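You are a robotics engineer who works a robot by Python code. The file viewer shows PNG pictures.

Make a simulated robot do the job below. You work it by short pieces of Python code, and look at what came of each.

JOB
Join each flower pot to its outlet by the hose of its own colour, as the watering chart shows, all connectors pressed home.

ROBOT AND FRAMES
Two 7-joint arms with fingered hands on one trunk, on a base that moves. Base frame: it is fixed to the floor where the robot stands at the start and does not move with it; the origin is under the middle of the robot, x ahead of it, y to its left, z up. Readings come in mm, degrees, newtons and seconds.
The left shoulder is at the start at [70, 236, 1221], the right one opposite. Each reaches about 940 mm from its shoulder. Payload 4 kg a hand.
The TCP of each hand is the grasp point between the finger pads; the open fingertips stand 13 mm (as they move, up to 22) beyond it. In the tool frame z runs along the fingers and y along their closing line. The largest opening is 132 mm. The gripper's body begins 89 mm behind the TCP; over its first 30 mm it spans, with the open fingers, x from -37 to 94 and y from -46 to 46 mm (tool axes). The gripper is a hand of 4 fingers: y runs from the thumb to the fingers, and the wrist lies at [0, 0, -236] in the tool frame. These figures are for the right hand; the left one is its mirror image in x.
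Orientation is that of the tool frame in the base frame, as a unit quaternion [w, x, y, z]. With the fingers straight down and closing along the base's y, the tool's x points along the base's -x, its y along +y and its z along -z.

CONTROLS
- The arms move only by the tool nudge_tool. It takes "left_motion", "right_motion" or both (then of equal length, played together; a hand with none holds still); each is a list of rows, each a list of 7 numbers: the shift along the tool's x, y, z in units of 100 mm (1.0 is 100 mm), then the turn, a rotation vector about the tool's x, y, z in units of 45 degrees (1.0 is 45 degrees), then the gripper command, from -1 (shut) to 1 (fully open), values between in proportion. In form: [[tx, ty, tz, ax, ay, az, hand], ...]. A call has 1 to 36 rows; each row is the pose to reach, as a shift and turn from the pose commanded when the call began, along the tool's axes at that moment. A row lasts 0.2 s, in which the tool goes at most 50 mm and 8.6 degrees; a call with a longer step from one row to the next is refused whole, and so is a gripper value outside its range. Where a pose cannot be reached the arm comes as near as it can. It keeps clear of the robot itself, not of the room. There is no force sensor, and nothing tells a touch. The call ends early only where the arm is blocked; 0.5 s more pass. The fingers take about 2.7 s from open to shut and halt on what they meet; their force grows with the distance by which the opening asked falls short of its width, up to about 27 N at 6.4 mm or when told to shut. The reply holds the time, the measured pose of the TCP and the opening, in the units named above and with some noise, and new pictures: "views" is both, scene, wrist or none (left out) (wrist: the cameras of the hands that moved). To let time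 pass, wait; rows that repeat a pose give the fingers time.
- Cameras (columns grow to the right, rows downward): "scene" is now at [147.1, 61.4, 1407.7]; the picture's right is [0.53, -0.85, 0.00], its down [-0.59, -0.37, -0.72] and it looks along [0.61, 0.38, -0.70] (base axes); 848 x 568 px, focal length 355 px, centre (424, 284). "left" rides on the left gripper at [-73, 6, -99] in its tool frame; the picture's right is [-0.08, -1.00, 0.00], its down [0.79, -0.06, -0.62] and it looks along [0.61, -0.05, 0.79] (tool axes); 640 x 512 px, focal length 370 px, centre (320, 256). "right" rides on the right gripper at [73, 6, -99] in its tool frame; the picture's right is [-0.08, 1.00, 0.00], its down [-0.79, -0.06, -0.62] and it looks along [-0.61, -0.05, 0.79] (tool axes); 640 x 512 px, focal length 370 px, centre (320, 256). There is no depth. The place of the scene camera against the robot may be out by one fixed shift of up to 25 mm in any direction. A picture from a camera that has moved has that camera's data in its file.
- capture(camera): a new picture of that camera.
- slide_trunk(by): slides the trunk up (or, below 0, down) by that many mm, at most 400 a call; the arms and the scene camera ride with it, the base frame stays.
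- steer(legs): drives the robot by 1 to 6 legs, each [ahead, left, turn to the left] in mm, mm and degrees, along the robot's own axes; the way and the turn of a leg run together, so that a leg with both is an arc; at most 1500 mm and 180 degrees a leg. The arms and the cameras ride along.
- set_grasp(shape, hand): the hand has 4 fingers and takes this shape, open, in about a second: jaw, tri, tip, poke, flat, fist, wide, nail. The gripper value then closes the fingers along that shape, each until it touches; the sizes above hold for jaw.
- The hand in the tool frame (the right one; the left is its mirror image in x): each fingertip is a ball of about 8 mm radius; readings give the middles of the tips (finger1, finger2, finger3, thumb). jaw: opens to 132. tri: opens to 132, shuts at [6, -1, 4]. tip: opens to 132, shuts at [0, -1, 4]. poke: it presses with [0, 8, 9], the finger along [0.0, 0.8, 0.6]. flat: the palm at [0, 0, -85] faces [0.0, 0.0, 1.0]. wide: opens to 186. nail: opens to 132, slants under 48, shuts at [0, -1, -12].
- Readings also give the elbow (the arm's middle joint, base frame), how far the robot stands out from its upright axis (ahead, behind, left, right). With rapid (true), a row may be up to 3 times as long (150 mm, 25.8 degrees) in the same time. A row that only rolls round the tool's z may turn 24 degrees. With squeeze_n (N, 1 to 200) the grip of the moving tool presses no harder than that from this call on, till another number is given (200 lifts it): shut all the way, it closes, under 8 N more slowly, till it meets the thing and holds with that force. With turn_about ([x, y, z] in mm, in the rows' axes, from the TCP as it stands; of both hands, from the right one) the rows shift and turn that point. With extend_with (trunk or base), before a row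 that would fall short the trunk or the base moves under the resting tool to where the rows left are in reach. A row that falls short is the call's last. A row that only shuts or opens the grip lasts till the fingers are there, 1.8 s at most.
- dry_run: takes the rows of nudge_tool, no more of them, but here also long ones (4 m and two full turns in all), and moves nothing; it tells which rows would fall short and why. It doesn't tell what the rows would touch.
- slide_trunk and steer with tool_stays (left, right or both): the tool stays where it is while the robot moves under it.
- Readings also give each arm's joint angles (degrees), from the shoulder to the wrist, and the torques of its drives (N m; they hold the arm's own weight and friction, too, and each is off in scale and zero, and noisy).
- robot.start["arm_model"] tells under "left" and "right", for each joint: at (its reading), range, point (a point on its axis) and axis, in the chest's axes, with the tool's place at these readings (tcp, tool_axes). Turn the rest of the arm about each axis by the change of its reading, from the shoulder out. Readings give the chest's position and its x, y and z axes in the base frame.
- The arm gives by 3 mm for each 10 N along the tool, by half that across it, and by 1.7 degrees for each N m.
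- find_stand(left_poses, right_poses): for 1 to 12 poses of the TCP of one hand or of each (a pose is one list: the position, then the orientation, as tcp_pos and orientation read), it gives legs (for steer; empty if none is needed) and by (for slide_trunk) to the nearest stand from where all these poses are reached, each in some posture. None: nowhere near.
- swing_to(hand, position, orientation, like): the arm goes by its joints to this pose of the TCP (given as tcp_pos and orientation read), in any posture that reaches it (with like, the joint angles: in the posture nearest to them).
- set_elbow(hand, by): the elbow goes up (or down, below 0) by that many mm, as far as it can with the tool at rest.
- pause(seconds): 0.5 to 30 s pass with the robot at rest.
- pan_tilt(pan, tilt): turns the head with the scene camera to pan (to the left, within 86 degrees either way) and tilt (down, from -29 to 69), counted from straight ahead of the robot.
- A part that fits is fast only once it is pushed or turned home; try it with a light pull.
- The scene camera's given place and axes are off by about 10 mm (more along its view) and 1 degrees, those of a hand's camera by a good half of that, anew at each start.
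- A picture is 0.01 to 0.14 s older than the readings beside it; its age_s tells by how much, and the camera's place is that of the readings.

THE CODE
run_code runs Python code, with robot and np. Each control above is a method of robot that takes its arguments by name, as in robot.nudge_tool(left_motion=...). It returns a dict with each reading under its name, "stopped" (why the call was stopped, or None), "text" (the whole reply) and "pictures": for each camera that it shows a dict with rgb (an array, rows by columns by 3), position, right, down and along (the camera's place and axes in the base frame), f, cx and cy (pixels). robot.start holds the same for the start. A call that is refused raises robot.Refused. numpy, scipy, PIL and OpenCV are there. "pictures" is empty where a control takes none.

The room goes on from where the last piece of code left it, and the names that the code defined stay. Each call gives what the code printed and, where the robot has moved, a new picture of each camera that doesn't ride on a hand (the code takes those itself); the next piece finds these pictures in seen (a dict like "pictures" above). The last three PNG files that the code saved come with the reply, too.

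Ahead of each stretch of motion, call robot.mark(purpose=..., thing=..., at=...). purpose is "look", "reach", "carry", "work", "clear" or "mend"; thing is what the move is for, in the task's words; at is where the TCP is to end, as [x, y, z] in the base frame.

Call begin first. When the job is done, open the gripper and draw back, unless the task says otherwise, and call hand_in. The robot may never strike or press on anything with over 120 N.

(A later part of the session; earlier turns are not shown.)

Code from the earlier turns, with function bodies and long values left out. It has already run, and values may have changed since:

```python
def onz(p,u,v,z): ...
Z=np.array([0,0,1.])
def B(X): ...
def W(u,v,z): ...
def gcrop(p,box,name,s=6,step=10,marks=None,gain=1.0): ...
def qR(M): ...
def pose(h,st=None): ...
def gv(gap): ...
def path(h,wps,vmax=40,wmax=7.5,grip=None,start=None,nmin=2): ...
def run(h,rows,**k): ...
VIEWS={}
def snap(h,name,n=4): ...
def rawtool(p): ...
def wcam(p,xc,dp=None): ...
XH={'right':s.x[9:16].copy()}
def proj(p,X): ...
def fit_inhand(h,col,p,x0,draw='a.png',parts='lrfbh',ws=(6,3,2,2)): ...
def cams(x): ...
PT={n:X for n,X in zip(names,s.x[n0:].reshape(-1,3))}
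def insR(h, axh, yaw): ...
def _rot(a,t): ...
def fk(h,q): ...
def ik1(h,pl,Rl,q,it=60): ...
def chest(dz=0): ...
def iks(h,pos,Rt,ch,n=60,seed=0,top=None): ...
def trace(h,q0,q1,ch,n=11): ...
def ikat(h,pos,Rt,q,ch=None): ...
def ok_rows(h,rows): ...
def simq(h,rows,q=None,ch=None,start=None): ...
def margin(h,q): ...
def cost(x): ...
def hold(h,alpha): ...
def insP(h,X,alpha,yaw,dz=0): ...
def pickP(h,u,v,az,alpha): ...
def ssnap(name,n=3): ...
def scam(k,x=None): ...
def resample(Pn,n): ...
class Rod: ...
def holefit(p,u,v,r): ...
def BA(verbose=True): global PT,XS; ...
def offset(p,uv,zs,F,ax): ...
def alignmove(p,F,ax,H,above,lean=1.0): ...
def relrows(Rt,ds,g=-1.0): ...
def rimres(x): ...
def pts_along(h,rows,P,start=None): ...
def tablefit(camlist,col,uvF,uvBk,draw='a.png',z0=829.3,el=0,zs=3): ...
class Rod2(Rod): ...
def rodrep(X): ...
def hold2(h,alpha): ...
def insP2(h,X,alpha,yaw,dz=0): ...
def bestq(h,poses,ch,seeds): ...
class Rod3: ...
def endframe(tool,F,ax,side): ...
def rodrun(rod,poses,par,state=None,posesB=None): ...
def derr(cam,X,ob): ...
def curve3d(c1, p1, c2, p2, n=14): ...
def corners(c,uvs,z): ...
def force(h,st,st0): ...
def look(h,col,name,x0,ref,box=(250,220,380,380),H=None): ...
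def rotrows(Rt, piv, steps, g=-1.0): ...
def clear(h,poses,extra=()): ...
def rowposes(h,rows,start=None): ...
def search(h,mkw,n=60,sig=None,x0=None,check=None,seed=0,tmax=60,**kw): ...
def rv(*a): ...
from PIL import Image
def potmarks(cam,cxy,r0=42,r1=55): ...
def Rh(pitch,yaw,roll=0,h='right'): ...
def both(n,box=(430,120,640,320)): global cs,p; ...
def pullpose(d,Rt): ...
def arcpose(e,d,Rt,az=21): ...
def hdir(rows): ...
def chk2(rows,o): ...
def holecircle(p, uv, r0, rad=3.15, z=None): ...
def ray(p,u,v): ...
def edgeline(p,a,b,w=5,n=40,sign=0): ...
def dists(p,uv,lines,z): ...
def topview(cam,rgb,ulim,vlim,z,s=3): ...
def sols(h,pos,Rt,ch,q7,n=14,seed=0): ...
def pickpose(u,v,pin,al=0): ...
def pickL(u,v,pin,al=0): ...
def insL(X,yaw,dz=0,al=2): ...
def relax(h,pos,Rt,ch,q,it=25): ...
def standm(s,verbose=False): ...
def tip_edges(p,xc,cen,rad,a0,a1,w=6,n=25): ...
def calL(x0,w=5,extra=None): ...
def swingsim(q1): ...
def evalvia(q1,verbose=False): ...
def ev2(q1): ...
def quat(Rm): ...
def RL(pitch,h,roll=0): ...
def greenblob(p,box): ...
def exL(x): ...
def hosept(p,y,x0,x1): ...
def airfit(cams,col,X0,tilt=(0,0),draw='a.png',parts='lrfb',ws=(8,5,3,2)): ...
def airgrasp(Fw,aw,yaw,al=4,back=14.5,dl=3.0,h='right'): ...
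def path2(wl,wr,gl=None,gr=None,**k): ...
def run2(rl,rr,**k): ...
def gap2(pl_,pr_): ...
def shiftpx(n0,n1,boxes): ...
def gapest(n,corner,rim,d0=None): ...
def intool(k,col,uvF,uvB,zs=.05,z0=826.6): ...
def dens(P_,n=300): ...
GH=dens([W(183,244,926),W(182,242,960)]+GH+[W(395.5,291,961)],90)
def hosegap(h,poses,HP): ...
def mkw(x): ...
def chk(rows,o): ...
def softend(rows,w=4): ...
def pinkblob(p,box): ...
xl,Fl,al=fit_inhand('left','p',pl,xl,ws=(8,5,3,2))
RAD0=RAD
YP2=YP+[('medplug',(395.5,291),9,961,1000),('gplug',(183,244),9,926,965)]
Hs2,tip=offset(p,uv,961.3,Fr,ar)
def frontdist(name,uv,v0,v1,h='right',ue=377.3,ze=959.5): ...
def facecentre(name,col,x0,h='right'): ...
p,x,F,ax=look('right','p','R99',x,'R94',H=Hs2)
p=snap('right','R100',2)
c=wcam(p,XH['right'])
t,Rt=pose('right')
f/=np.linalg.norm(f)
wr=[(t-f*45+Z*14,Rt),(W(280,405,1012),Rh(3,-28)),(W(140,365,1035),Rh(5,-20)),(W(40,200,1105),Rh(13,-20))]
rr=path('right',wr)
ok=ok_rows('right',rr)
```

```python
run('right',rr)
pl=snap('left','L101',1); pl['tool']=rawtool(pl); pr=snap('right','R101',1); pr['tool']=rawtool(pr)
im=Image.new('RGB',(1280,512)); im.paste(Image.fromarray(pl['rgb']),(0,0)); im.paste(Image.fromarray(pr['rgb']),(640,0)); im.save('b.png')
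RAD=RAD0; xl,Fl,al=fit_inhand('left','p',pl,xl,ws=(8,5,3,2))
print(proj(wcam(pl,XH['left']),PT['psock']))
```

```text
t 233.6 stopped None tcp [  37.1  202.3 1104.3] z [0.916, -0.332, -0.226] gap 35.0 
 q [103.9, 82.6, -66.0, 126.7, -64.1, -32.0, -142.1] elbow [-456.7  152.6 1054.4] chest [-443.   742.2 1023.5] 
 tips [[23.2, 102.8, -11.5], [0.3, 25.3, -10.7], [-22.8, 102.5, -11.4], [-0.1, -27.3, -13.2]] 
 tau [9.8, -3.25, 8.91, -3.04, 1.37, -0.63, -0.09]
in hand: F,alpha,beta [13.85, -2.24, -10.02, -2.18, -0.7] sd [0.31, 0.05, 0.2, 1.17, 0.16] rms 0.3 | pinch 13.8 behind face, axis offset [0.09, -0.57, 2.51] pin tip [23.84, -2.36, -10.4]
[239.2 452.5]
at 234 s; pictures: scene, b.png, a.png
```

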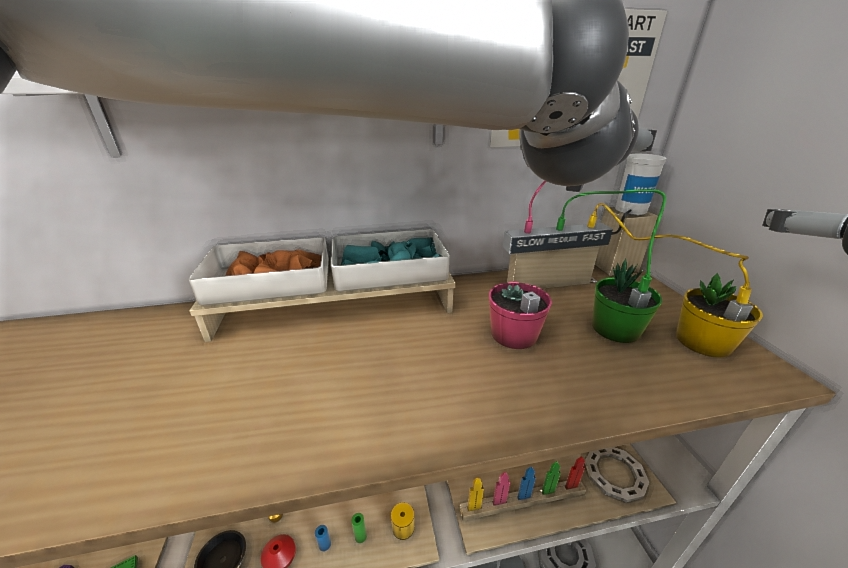

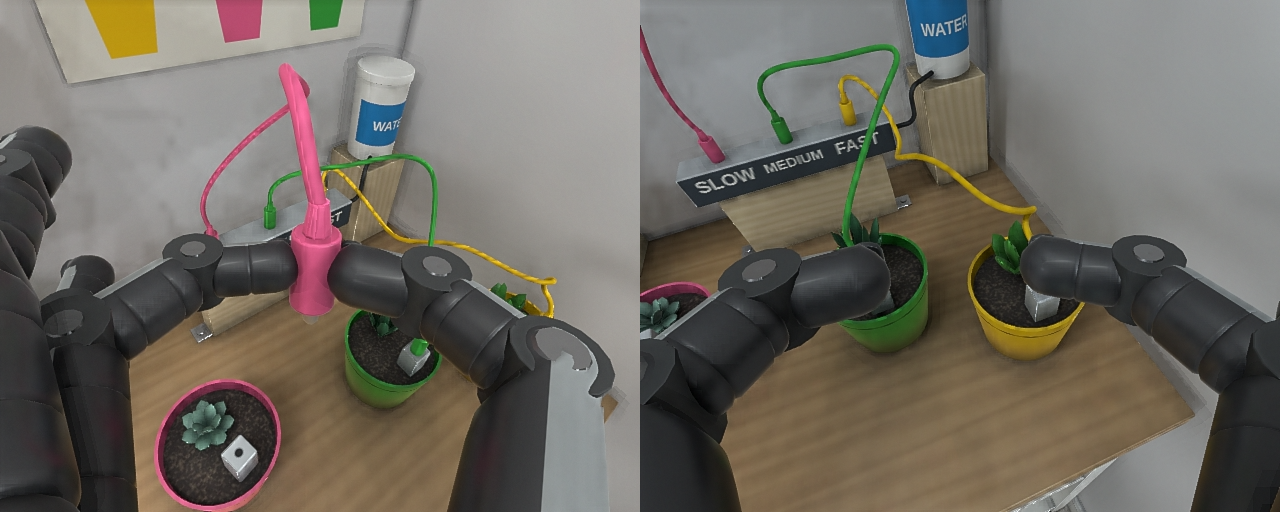

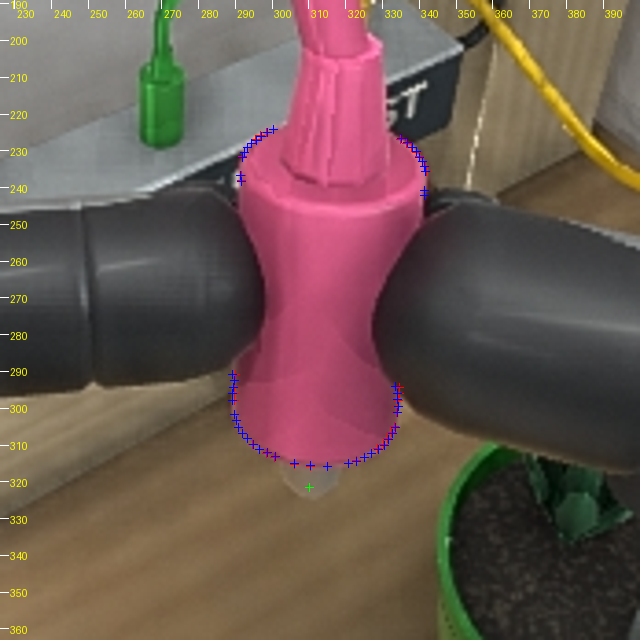

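```python
c=wcam(pl,XH['left']); u_,v_,a_=holefit(pl,239,452.5,7); Ps=onz(c,u_,v_,926); print(u_,v_,B(Ps))
Ri=insR('left',hold('left',-1.0),-33); Pg=Ps+Z*17-Ri@Fl
t,Rt=pose('left')
rl=path('left',[(Pg+Z*70+(t-Pg)*[1,1,0]*0.08,Ri),(Pg,Ri)],vmax=35); o=simq('left',rl); ok=ok_rows('left',rl)
print(len(rl),ok,clear('left',rowposes('left',rl),YP2),[round(margin('left',a[0])) for a in o],clear('left',[(Pg-Z*22,Ri)],YP2),min(gap2(rowposes('left',rl),[pose('right')]*len(rl))))
if ok[0] and np.linalg.norm(Ps-PT['psock'])<4:
    robot.mark(purpose='carry',thing='pink hose connector to the pink pot',at=[float(v) for v in Pg])
    run('left',rl)
    p=snap('left','L102',1); p['tool']=rawtool(p); Image.fromarray(p['rgb']).save('c.png')
    p,xl,Fl,al=look('left','p','L102',xl,'L102',H=Ps)
```

```text
238.88054088654184 452.781525044007 [203.9 441.3 926. ]
9 (True, 'every row is in reach') {'ppot': (24, 8), 'ppot sock': (21, 3), 'ppot plant': (24, 8)} [27, 28, 27, 27, 25, 22, 19, 17, 16] {'ppot': (6, 8), 'ppot sock': (0, 3), 'ppot plant': (13, 0)} 119
t 236.0 stopped None tcp [214.  437.1 958.1] z [0.838, -0.546, 0.011] gap 6.9 
 q [121.4, -3.2, -130.7, 96.5, -24.3, -62.5, -108.3] elbow [ -32.4  834.6 1187.2] chest [-442.8  742.2 1023.4] 
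 tips [[-22.4, 77.5, 4.6], [0.3, 9.5, -10.4], [22.5, 76.9, 3.4], [-0.1, -15.3, -12.1]] 
 tau [21.48, 4.63, 5.13, -4.77, 0.36, -0.6, -0.04]
in hand: F,alpha,beta [13.72, -2.2, -9.74, -0.98, -0.59] sd [0.36, 0.05, 0.23, 1.25, 0.18] rms 0.32 | pinch 13.7 behind face, axis offset [0.04, -0.56, 2.49] pin tip [23.72, -2.31, -9.92]
force fwd 0.0 left 0.0 up 0.0 | lean fwd -0.4 left -0.4 | face above top 17.2, fwd 1.2 left -0.1
at 236 s; pictures: scene, c.png, b.png, a.png
```

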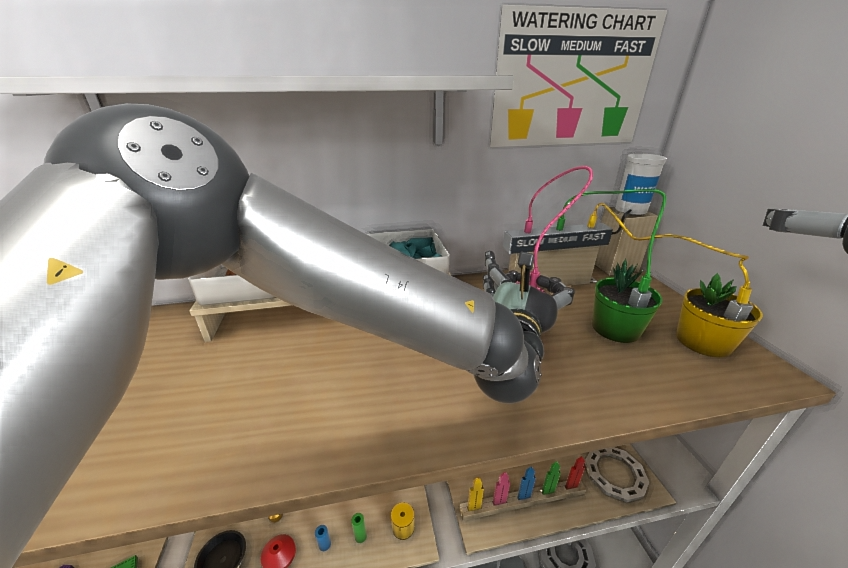

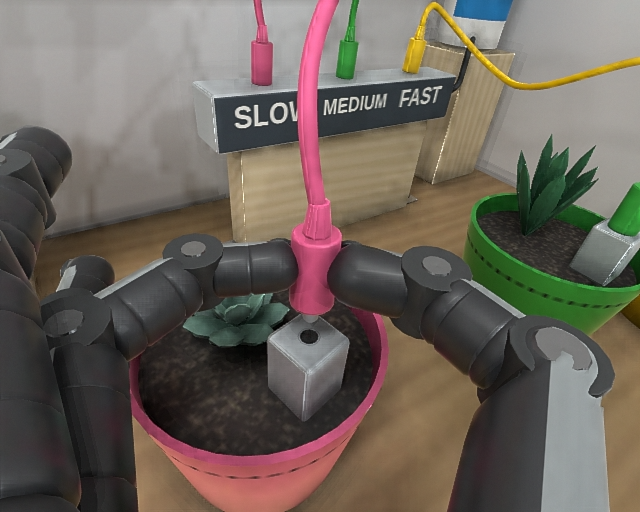

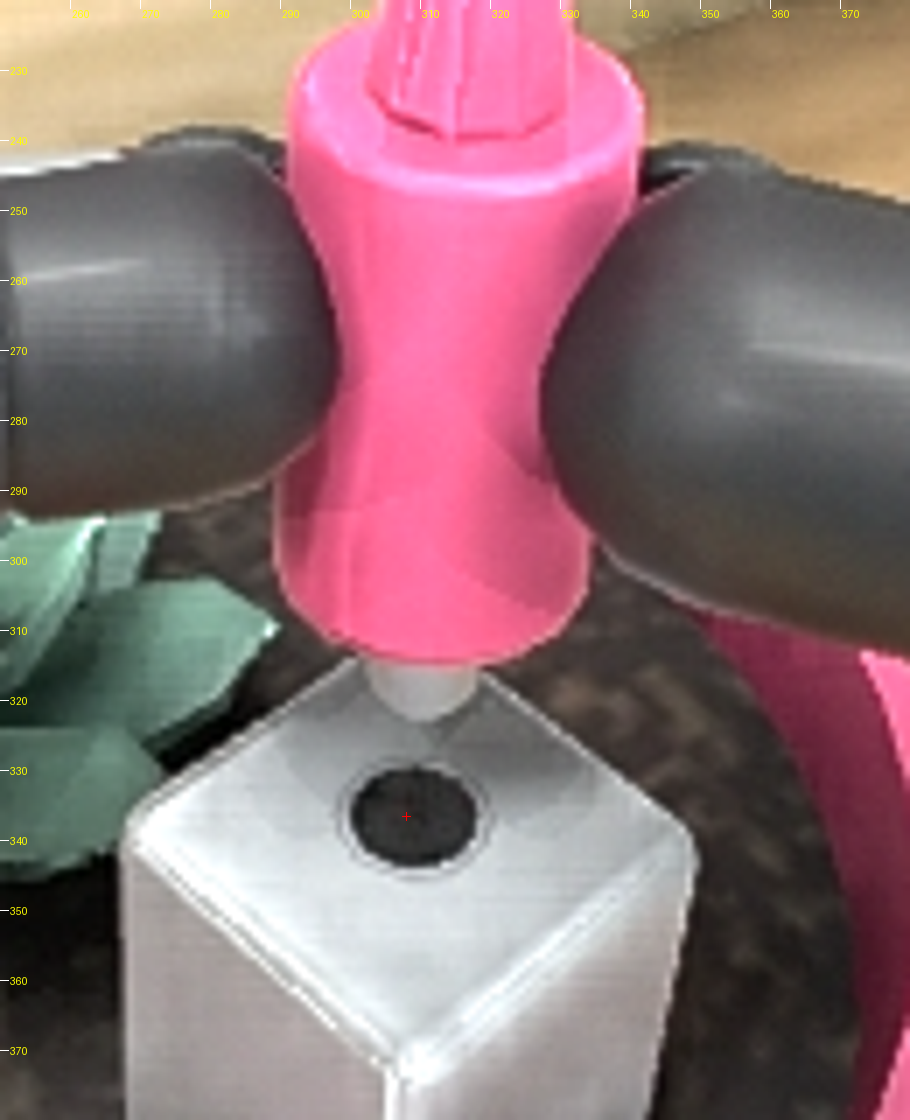

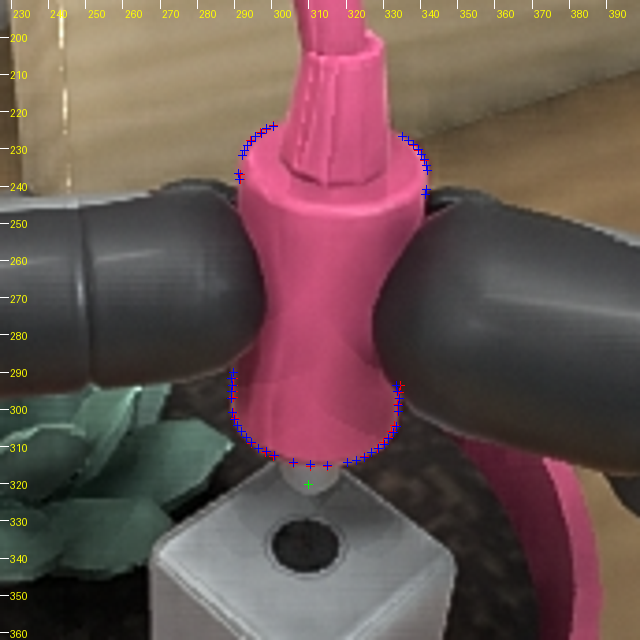

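```python
C,Cf,r_=holecircle(p,(309,336.6),8.5,rad=3.25,z=926)
uv=proj(wcam(p,XH['left']),C)
Hp,tip=offset(p,uv,926,Fl,al)
RAD=RAD0+.09; x_,F_,a_=fit_inhand('left','p',p,xl,ws=(8,5,3,2),draw=None); offset(p,uv,926,F_,a_); RAD=RAD0
```

```text
n 48 rms 0.078 radius at z 3.209 [203.7 441.  926. ] | free depth [204.5 440.3 924.7]
hole [203.7 441.  926. ] | hole-tip fwd -1.16 left -0.17 down 7.16 | pin lean fwd -0.4 left -0.4 deg
in hand: F,alpha,beta [14.45, -2.26, -9.06, -2.1, -0.59] sd [0.34, 0.04, 0.22, 1.28, 0.17] rms 0.29 | pinch 14.3 behind face, axis offset [0.12, -0.61, 3.46] pin tip [24.45, -2.36, -9.43]
hole [203.7 441.  926. ] | hole-tip fwd -1.65 left -0.12 down 6.44 | pin lean fwd -1.5 left -0.4 deg
at 236 s; pictures: none, as the robot has not moved
```

```python
t,Rt=pose('left'); f=Rt[:,2]*[1,1,0]; f/=np.linalg.norm(f); l=np.cross(Z,f); d=-f*1.25-l*0.15
robot.mark(purpose='work',thing='pink hose connector into the pink pot socket',at=[float(v) for v in t+d-Z*18])
run('left',relrows(Rt,[d-Z*1.5,d-Z*4.5,d-Z*8,d-Z*11.5]))
p,x,F,ax=look('left','p','L103',xl,'L102',H=Hp)
```

```text
t 237.2 stopped None tcp [214.  439.3 947. ] z [0.837, -0.547, 0.011] gap 7.2 
 q [120.5, -3.8, -131.7, 96.4, -23.6, -63.5, -108.0] elbow [ -33.3  831.9 1178.7] chest [-443.2  742.3 1023.5] 
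 tips [[-22.4, 77.5, 4.6], [0.3, 9.5, -10.4], [22.5, 76.9, 3.4], [-0.1, -15.3, -12.1]] 
 tau [18.24, 4.14, 4.15, -3.69, 0.11, 0.06, 0.0]
in hand: F,alpha,beta [13.79, -2.15, -9.38, -1.82, -0.3] sd [0.38, 0.05, 0.24, 1.43, 0.19] rms 0.38 | pinch 13.7 behind face, axis offset [0.09, -0.58, 3.05] pin tip [23.78, -2.2, -9.7]
force fwd 0.4 left -0.4 up 3.3 | lean fwd -1.2 left -0.2 | face above top 7.1, fwd -0.2 left 1.6
at 237 s; pictures: scene, b.png, a.png
```

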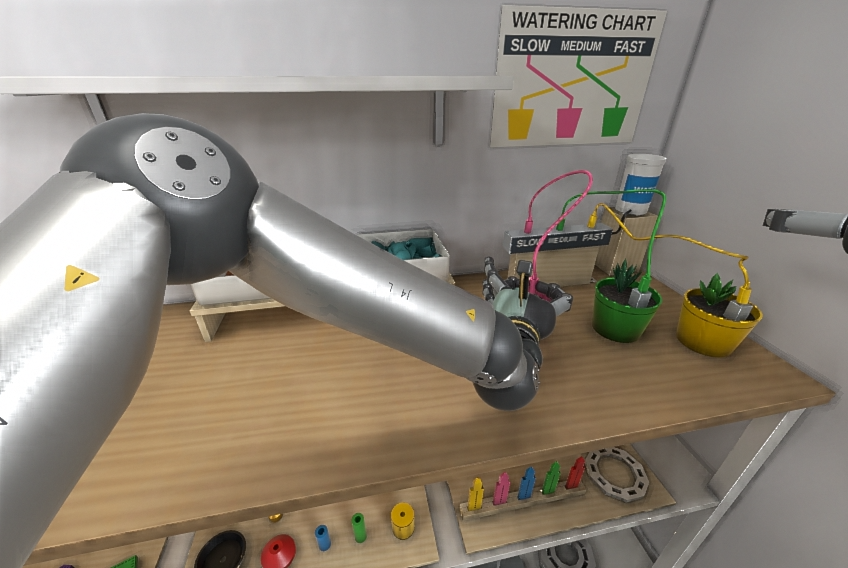

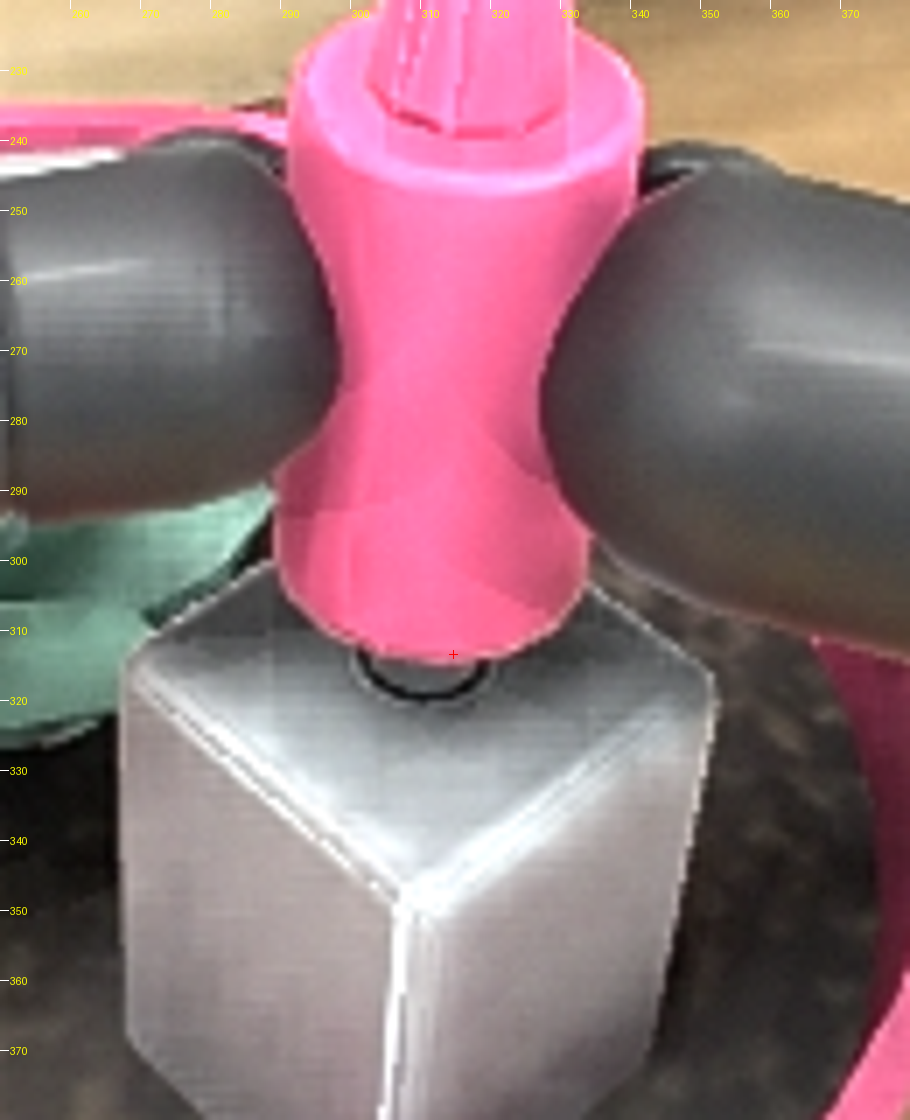

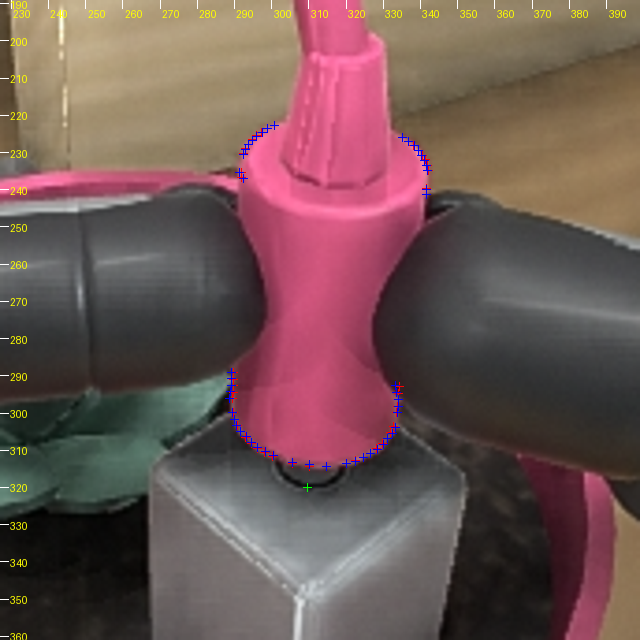

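```python
t,Rt=pose('left')
run('left',relrows(Rt,[-Z*3,-Z*7,-Z*10.5,-Z*13,-Z*14.2]))
p,x,F,ax=look('left','p','L104',x,'L102',H=Hp)
gcrop(p,(270,275,360,365),'c.png',10,gain=1.1)
```

```text
t 238.5 stopped None tcp [213.2 438.6 939.6] z [0.839, -0.544, 0.026] gap 7.3 
 q [119.6, -4.6, -132.9, 96.0, -22.6, -65.0, -107.6] elbow [ -29.7  829.2 1174. ] chest [-445.   743.  1023.1] 
 tips [[-22.4, 77.5, 4.6], [0.3, 9.5, -10.4], [22.5, 76.9, 3.4], [-0.1, -15.3, -12.1]] 
 tau [11.84, 3.93, 0.83, 0.38, -0.91, 2.41, -0.01]
in hand: F,alpha,beta [13.36, -2.19, -8.36, -1.81, 0.31] sd [0.34, 0.05, 0.22, 1.27, 0.19] rms 0.37 | pinch 13.2 behind face, axis offset [0.13, -0.76, 4.06] pin tip [23.36, -2.14, -8.68]
force fwd 2.4 left -2.8 up 14.2 | lean fwd -0.4 left 0.2 | face above top -0.0, fwd 1.3 left 0.6
at 239 s; pictures: scene, b.png, a.png, c.png
```

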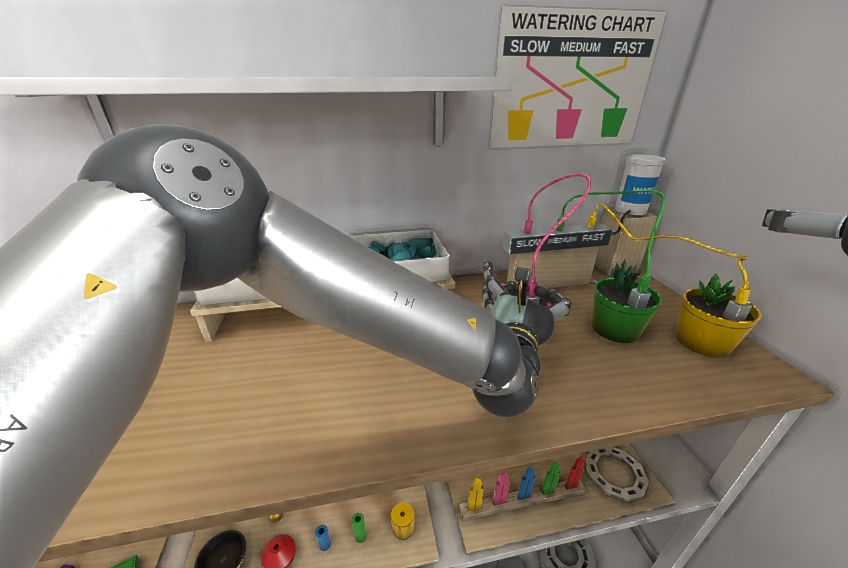

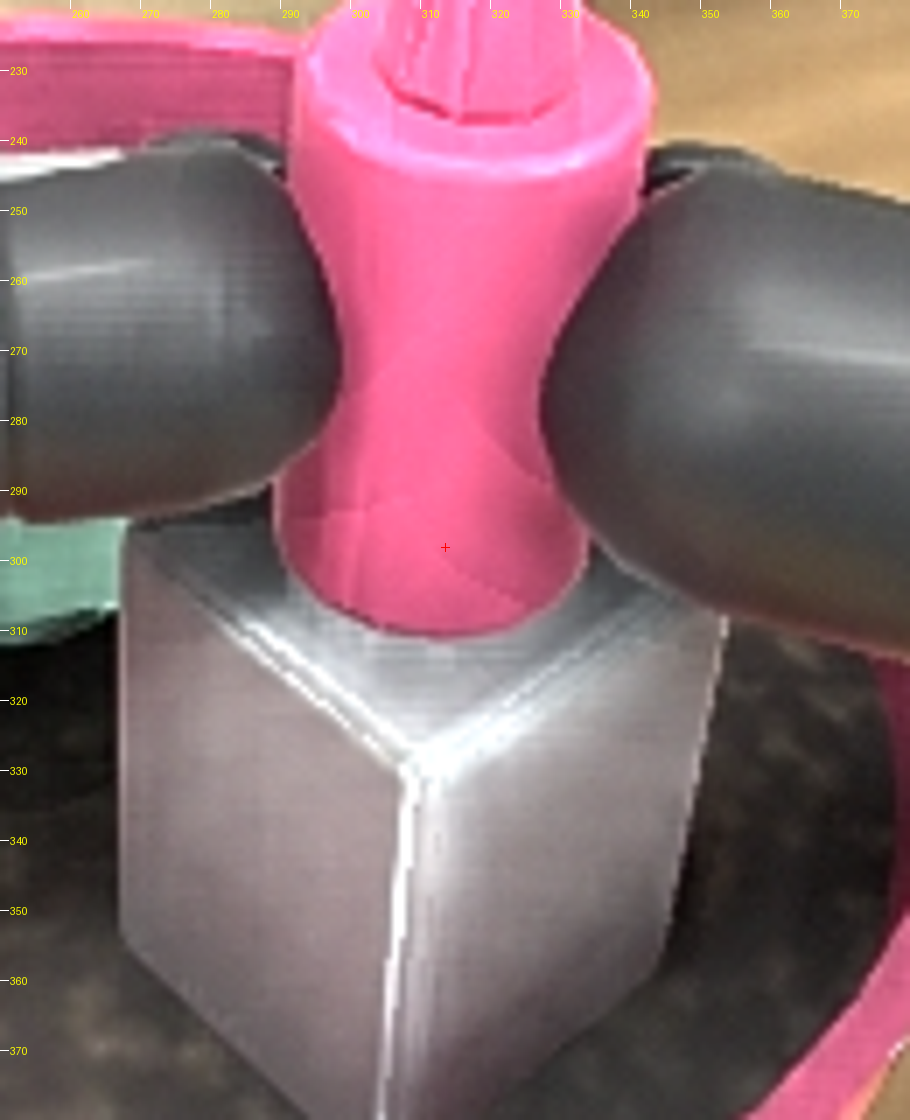

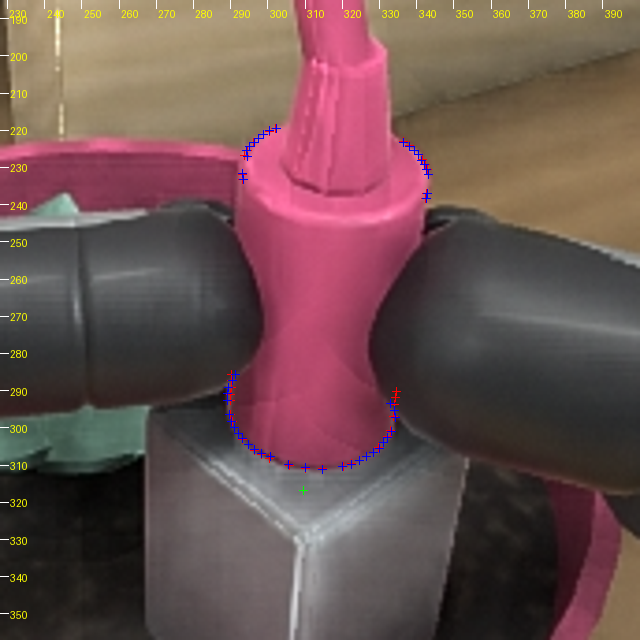

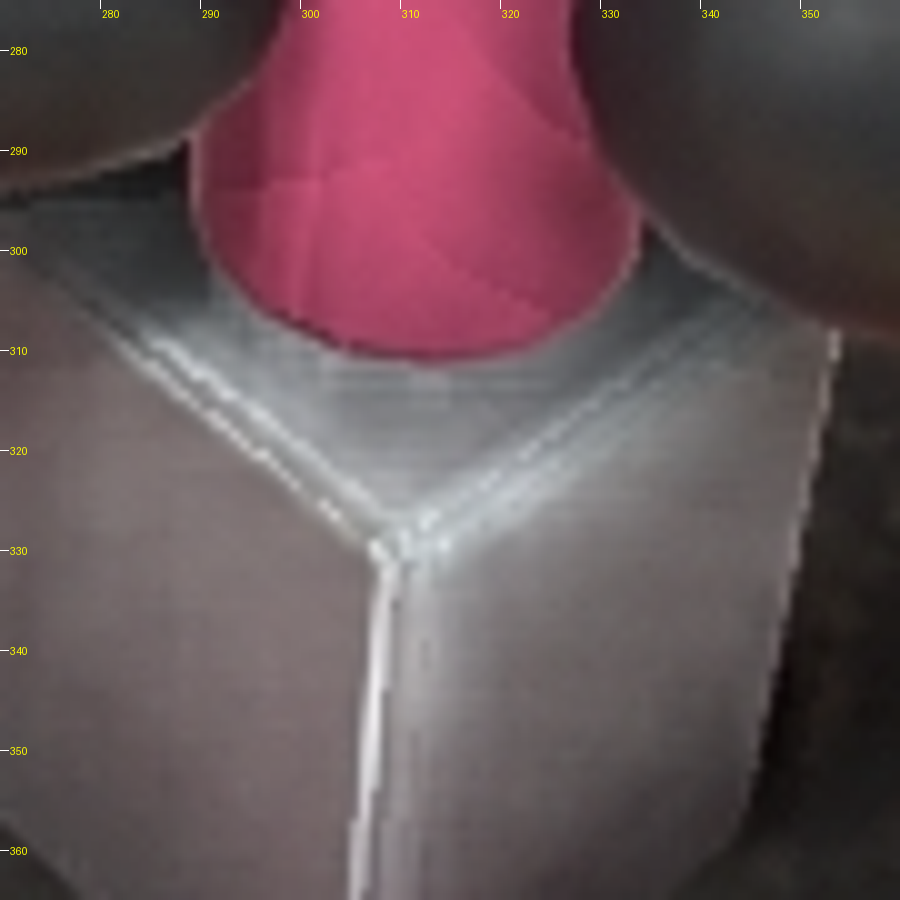

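```python
t,Rt=pose('left')
run('left',relrows(Rt,[Z*3.5,Z*7.5,Z*10.2]))
p,x,F,ax=look('left','p','L105',x,'L102',H=Hp)
gcrop(p,(270,275,360,365),'c.png',10,gain=1.1)
shiftpx('L104','L105',[(295,319,330,346),(294,300,330,316)])
```

```text
t 239.5 stopped None tcp [213.3 438.5 940.2] z [0.838, -0.546, 0.011] gap 7.3 
 q [120.0, -4.2, -132.1, 96.5, -23.5, -64.3, -107.7] elbow [ -31.3  832.  1177.4] chest [-442.6  743.4 1023.1] 
 tips [[-22.4, 77.5, 4.6], [0.3, 9.5, -10.4], [22.5, 76.9, 3.4], [-0.1, -15.3, -12.1]] 
 tau [22.66, 4.84, 5.61, -4.65, 0.44, -1.12, -0.01]
in hand: F,alpha,beta [14.11, -2.1, -8.38, -0.2, 0.31] sd [0.33, 0.05, 0.23, 1.09, 0.19] rms 0.38 | pinch 14.1 behind face, axis offset [0.02, -0.68, 3.66] pin tip [24.11, -2.04, -8.42]
force fwd 3.1 left -0.3 up -2.1 | lean fwd 0.5 left 0.4 | face above top 0.1, fwd 0.7 left 0.9
(295, 319, 330, 346) 0.919 [-0.2199999988079071, 2.5199999809265137]
(294, 300, 330, 316) 0.827 [0.019999999552965164, 2.4700000286102295]
at 239 s; pictures: scene, b.png, a.png, c.png
```

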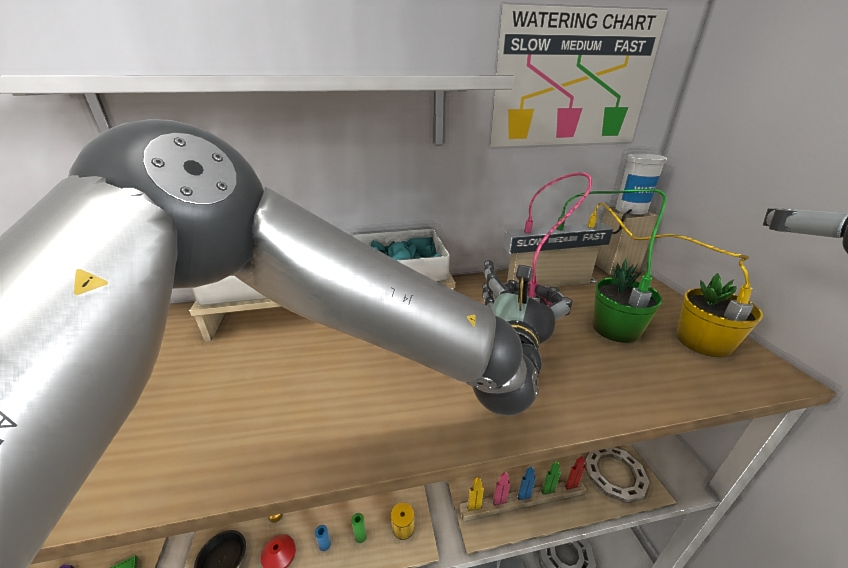

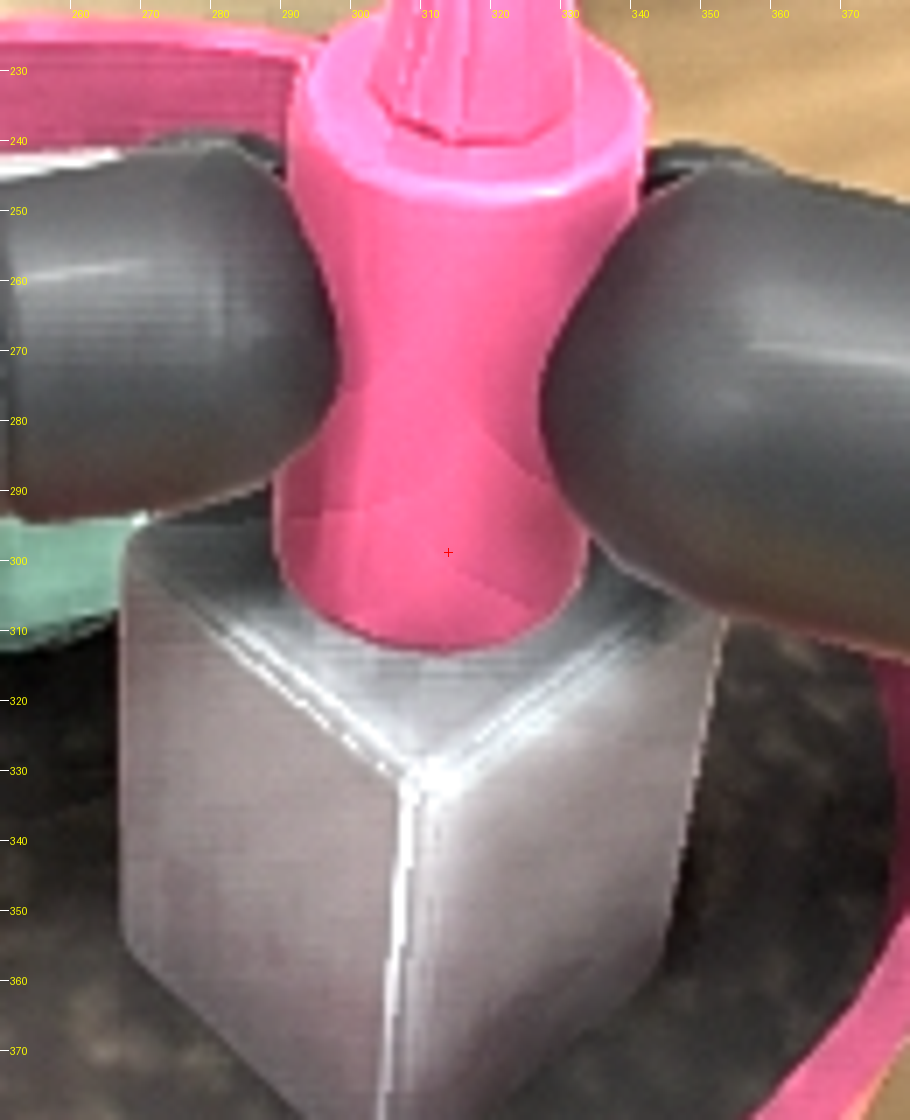

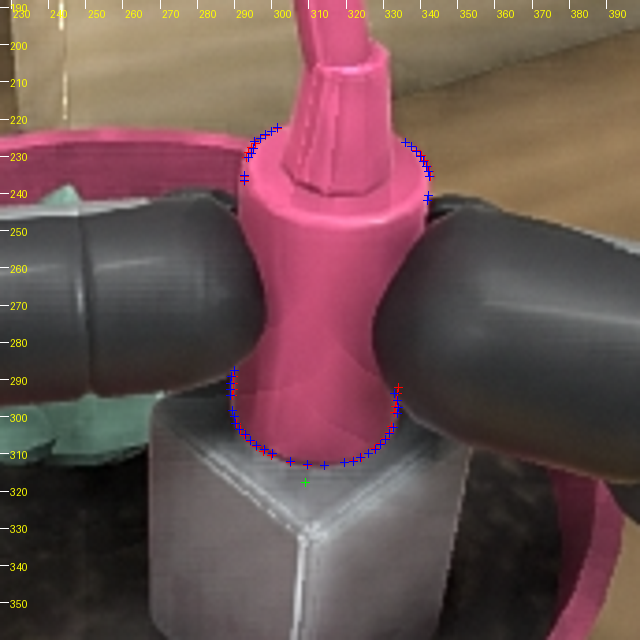

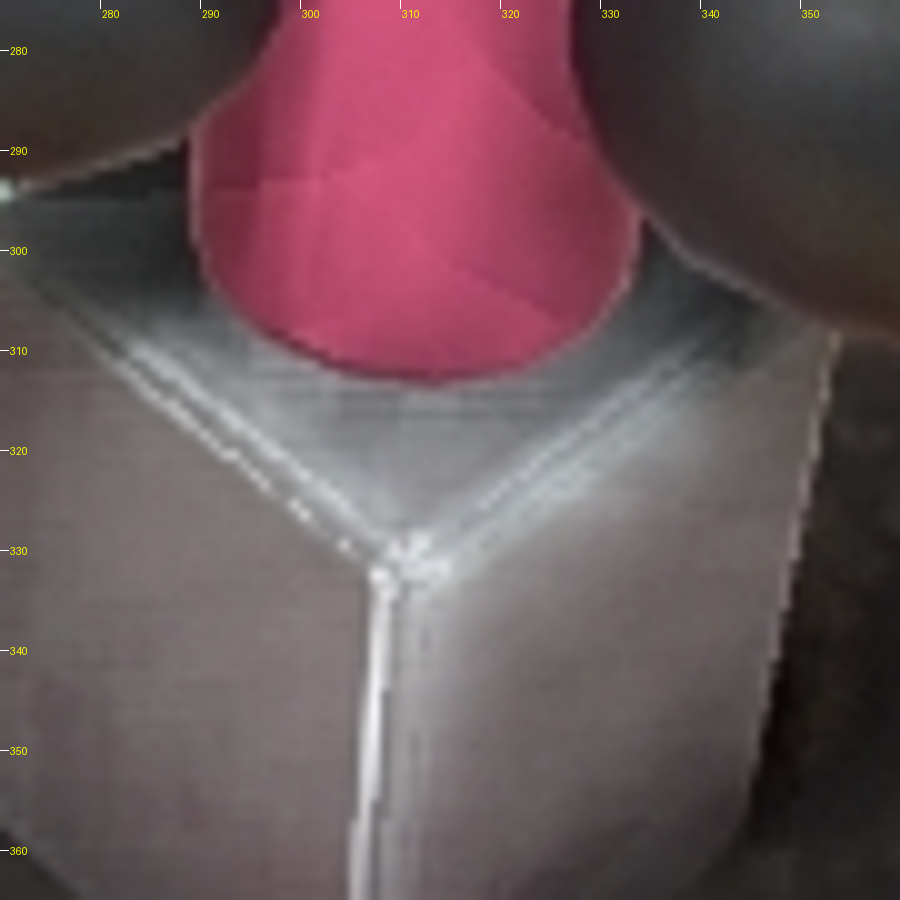

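```python
t,Rt=pose('left')
robot.mark(purpose='clear',thing='pink hose connector in the pink pot socket',at=[float(v) for v in W(70,520,1040)])
run('left',relrows(Rt,[-Z*1.5])+relrows(Rt,[-Z*1.5],gv(34)))
p=snap('left','L106',2); p['tool']=rawtool(p); Image.fromarray(p['rgb']).save('c.png')
im=Image.new('RGB',(1200,900))
im.paste(gcrop(VIEWS['R89'],(330,270,390,360),None,10,gain=1.3),(0,0)); im.paste(gcrop(VIEWS['L85'],(560,165,640,310),None,6,gain=1.2),(620,0)); im.save('a.png')
im=Image.new('RGB',(1200,900))
im.paste(gcrop(p,(560,160,640,290),None,6.5,gain=1.2),(0,0)); im.paste(gcrop(p,(260,200,360,350),None,6,gain=1.2),(560,0)); im.save('b.png')
```

```text
t 241.5 stopped None tcp [213.8 438.5 940.3] z [0.838, -0.546, 0.017] gap 34.7 
 q [120.0, -4.3, -132.3, 96.3, -23.3, -64.4, -107.7] elbow [ -28.4  828.6 1177.6] chest [-442.8  743.4 1023.3] 
 tips [[-22.7, 98.6, -9.0], [-0.1, 25.2, -10.9], [22.6, 95.0, -6.2], [0.0, -27.0, -12.8]] 
 tau [21.05, 4.9, 5.35, -4.88, 0.25, -0.72, 0.02]
at 241 s; pictures: scene, c.png, a.png, b.png
```

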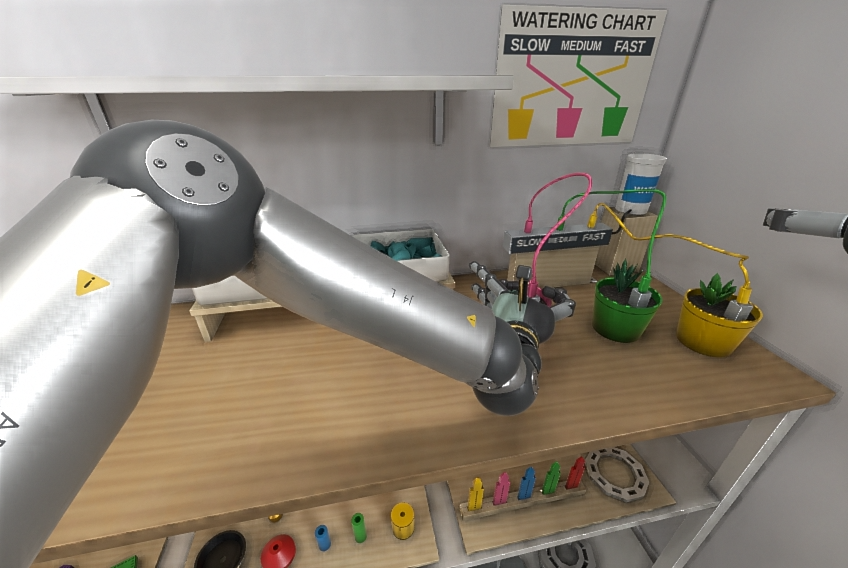

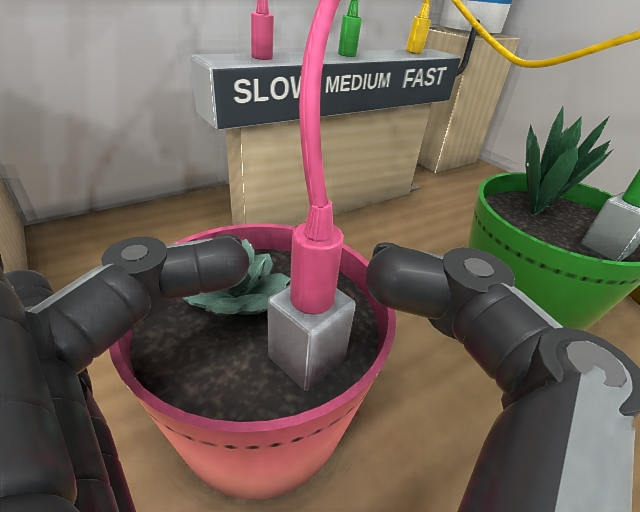

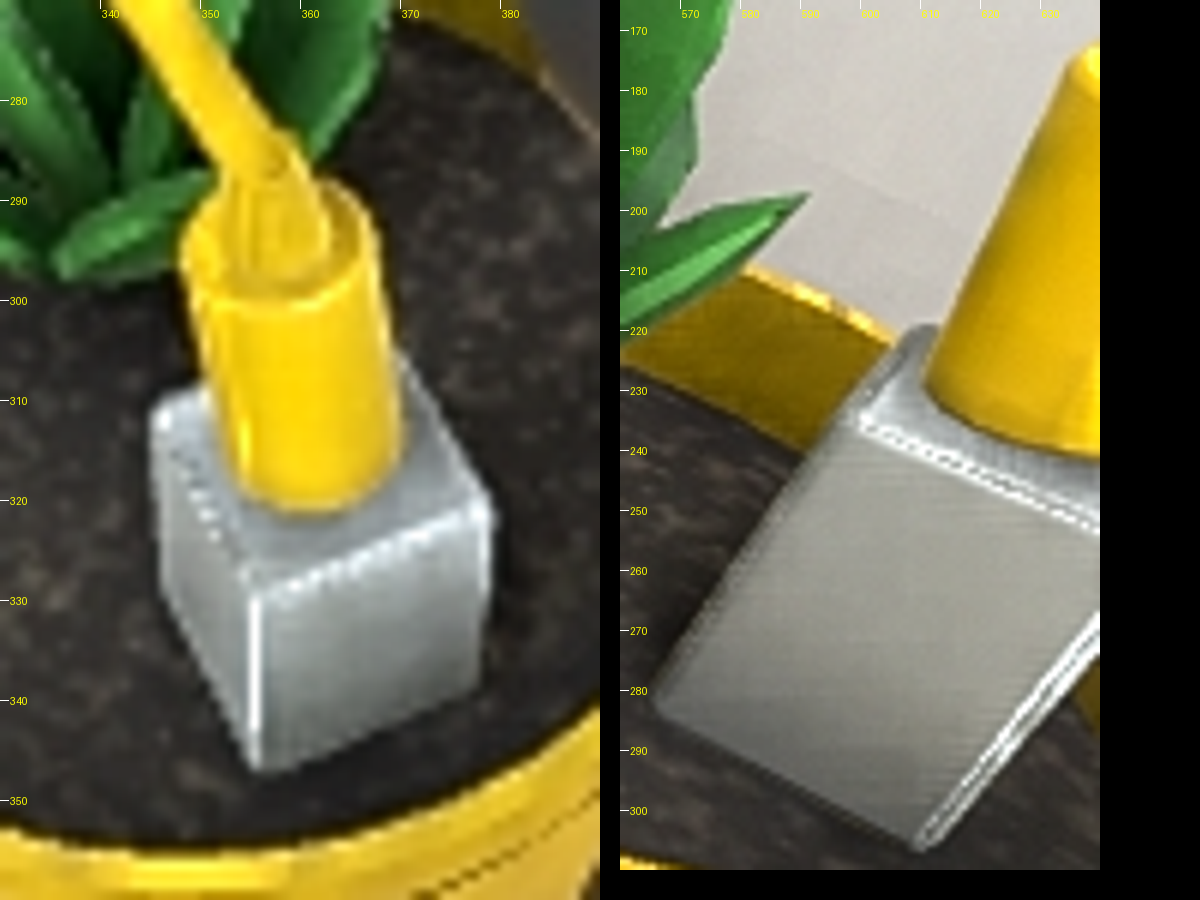

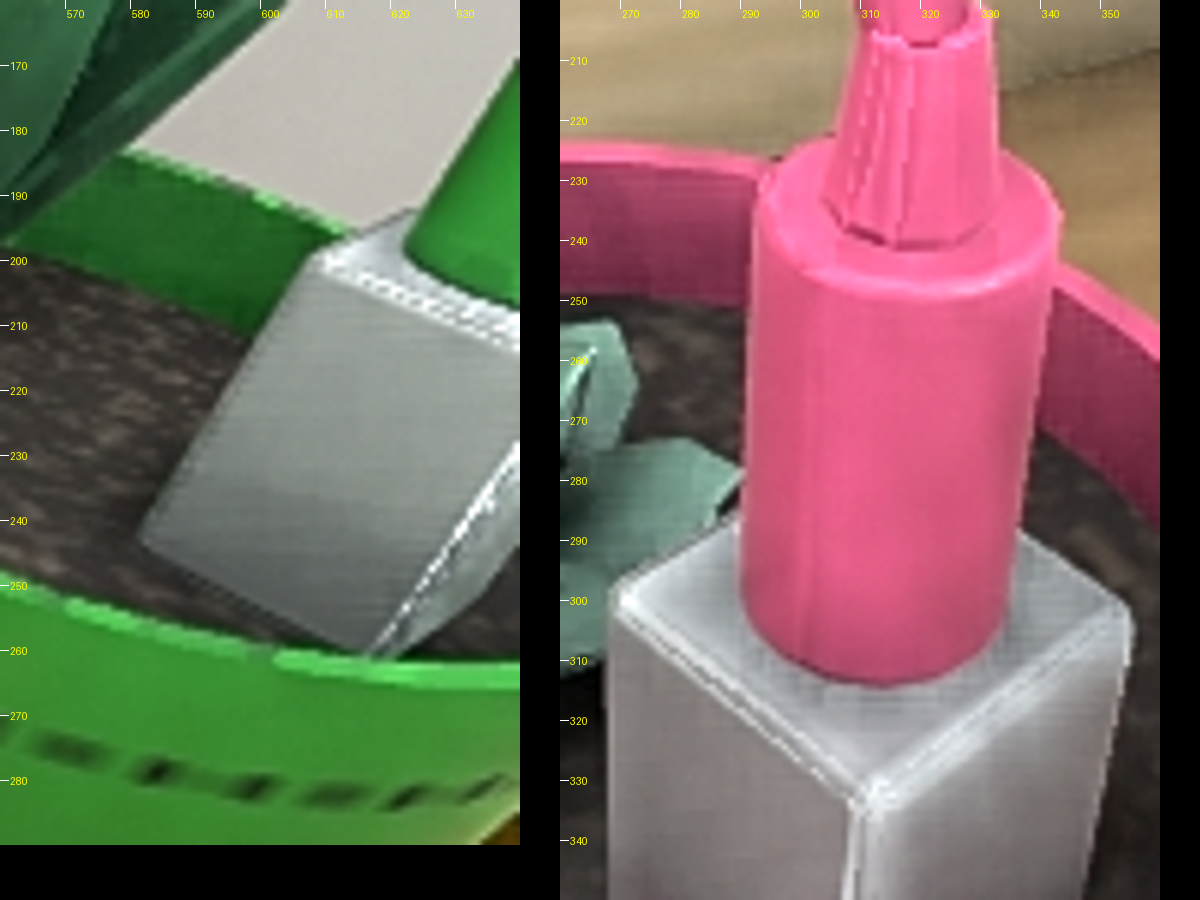

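```python
def rimgap(name,h,edge,rim,z=926):
    q_=VIEWS[name]; c=wcam(q_,XH[h]); a,b=[onz(c,*e,z) for e in edge]; d=(b-a)/np.linalg.norm(b-a); n=np.cross(Z,d); 
    if n@(a-c['position'])<0: n=-n
    ds=[(onz(c,*r_,z)-a)@n for r_ in rim]; ry=a-c['position']; el=np.arctan2(-ry[2],ry@n)
    print(name,'edge',B(a),B(b),'rim dist',np.round(ds,2),'elev',round(np.degrees(el),1),'mm gap per mm',round(np.tan(el),2))
gcrop(VIEWS['L85'],(592,215,640,263),'a.png',20,step=5,gain=1.1); gcrop(VIEWS['L106'],(600,182,640,222),'b.png',22,step=5,gain=1.1)
gcrop(VIEWS['L102'],(585,205,640,260),'c.png',17,step=5,gain=1.1)
```

```text
at 241 s; pictures: a.png, b.png, c.png
```

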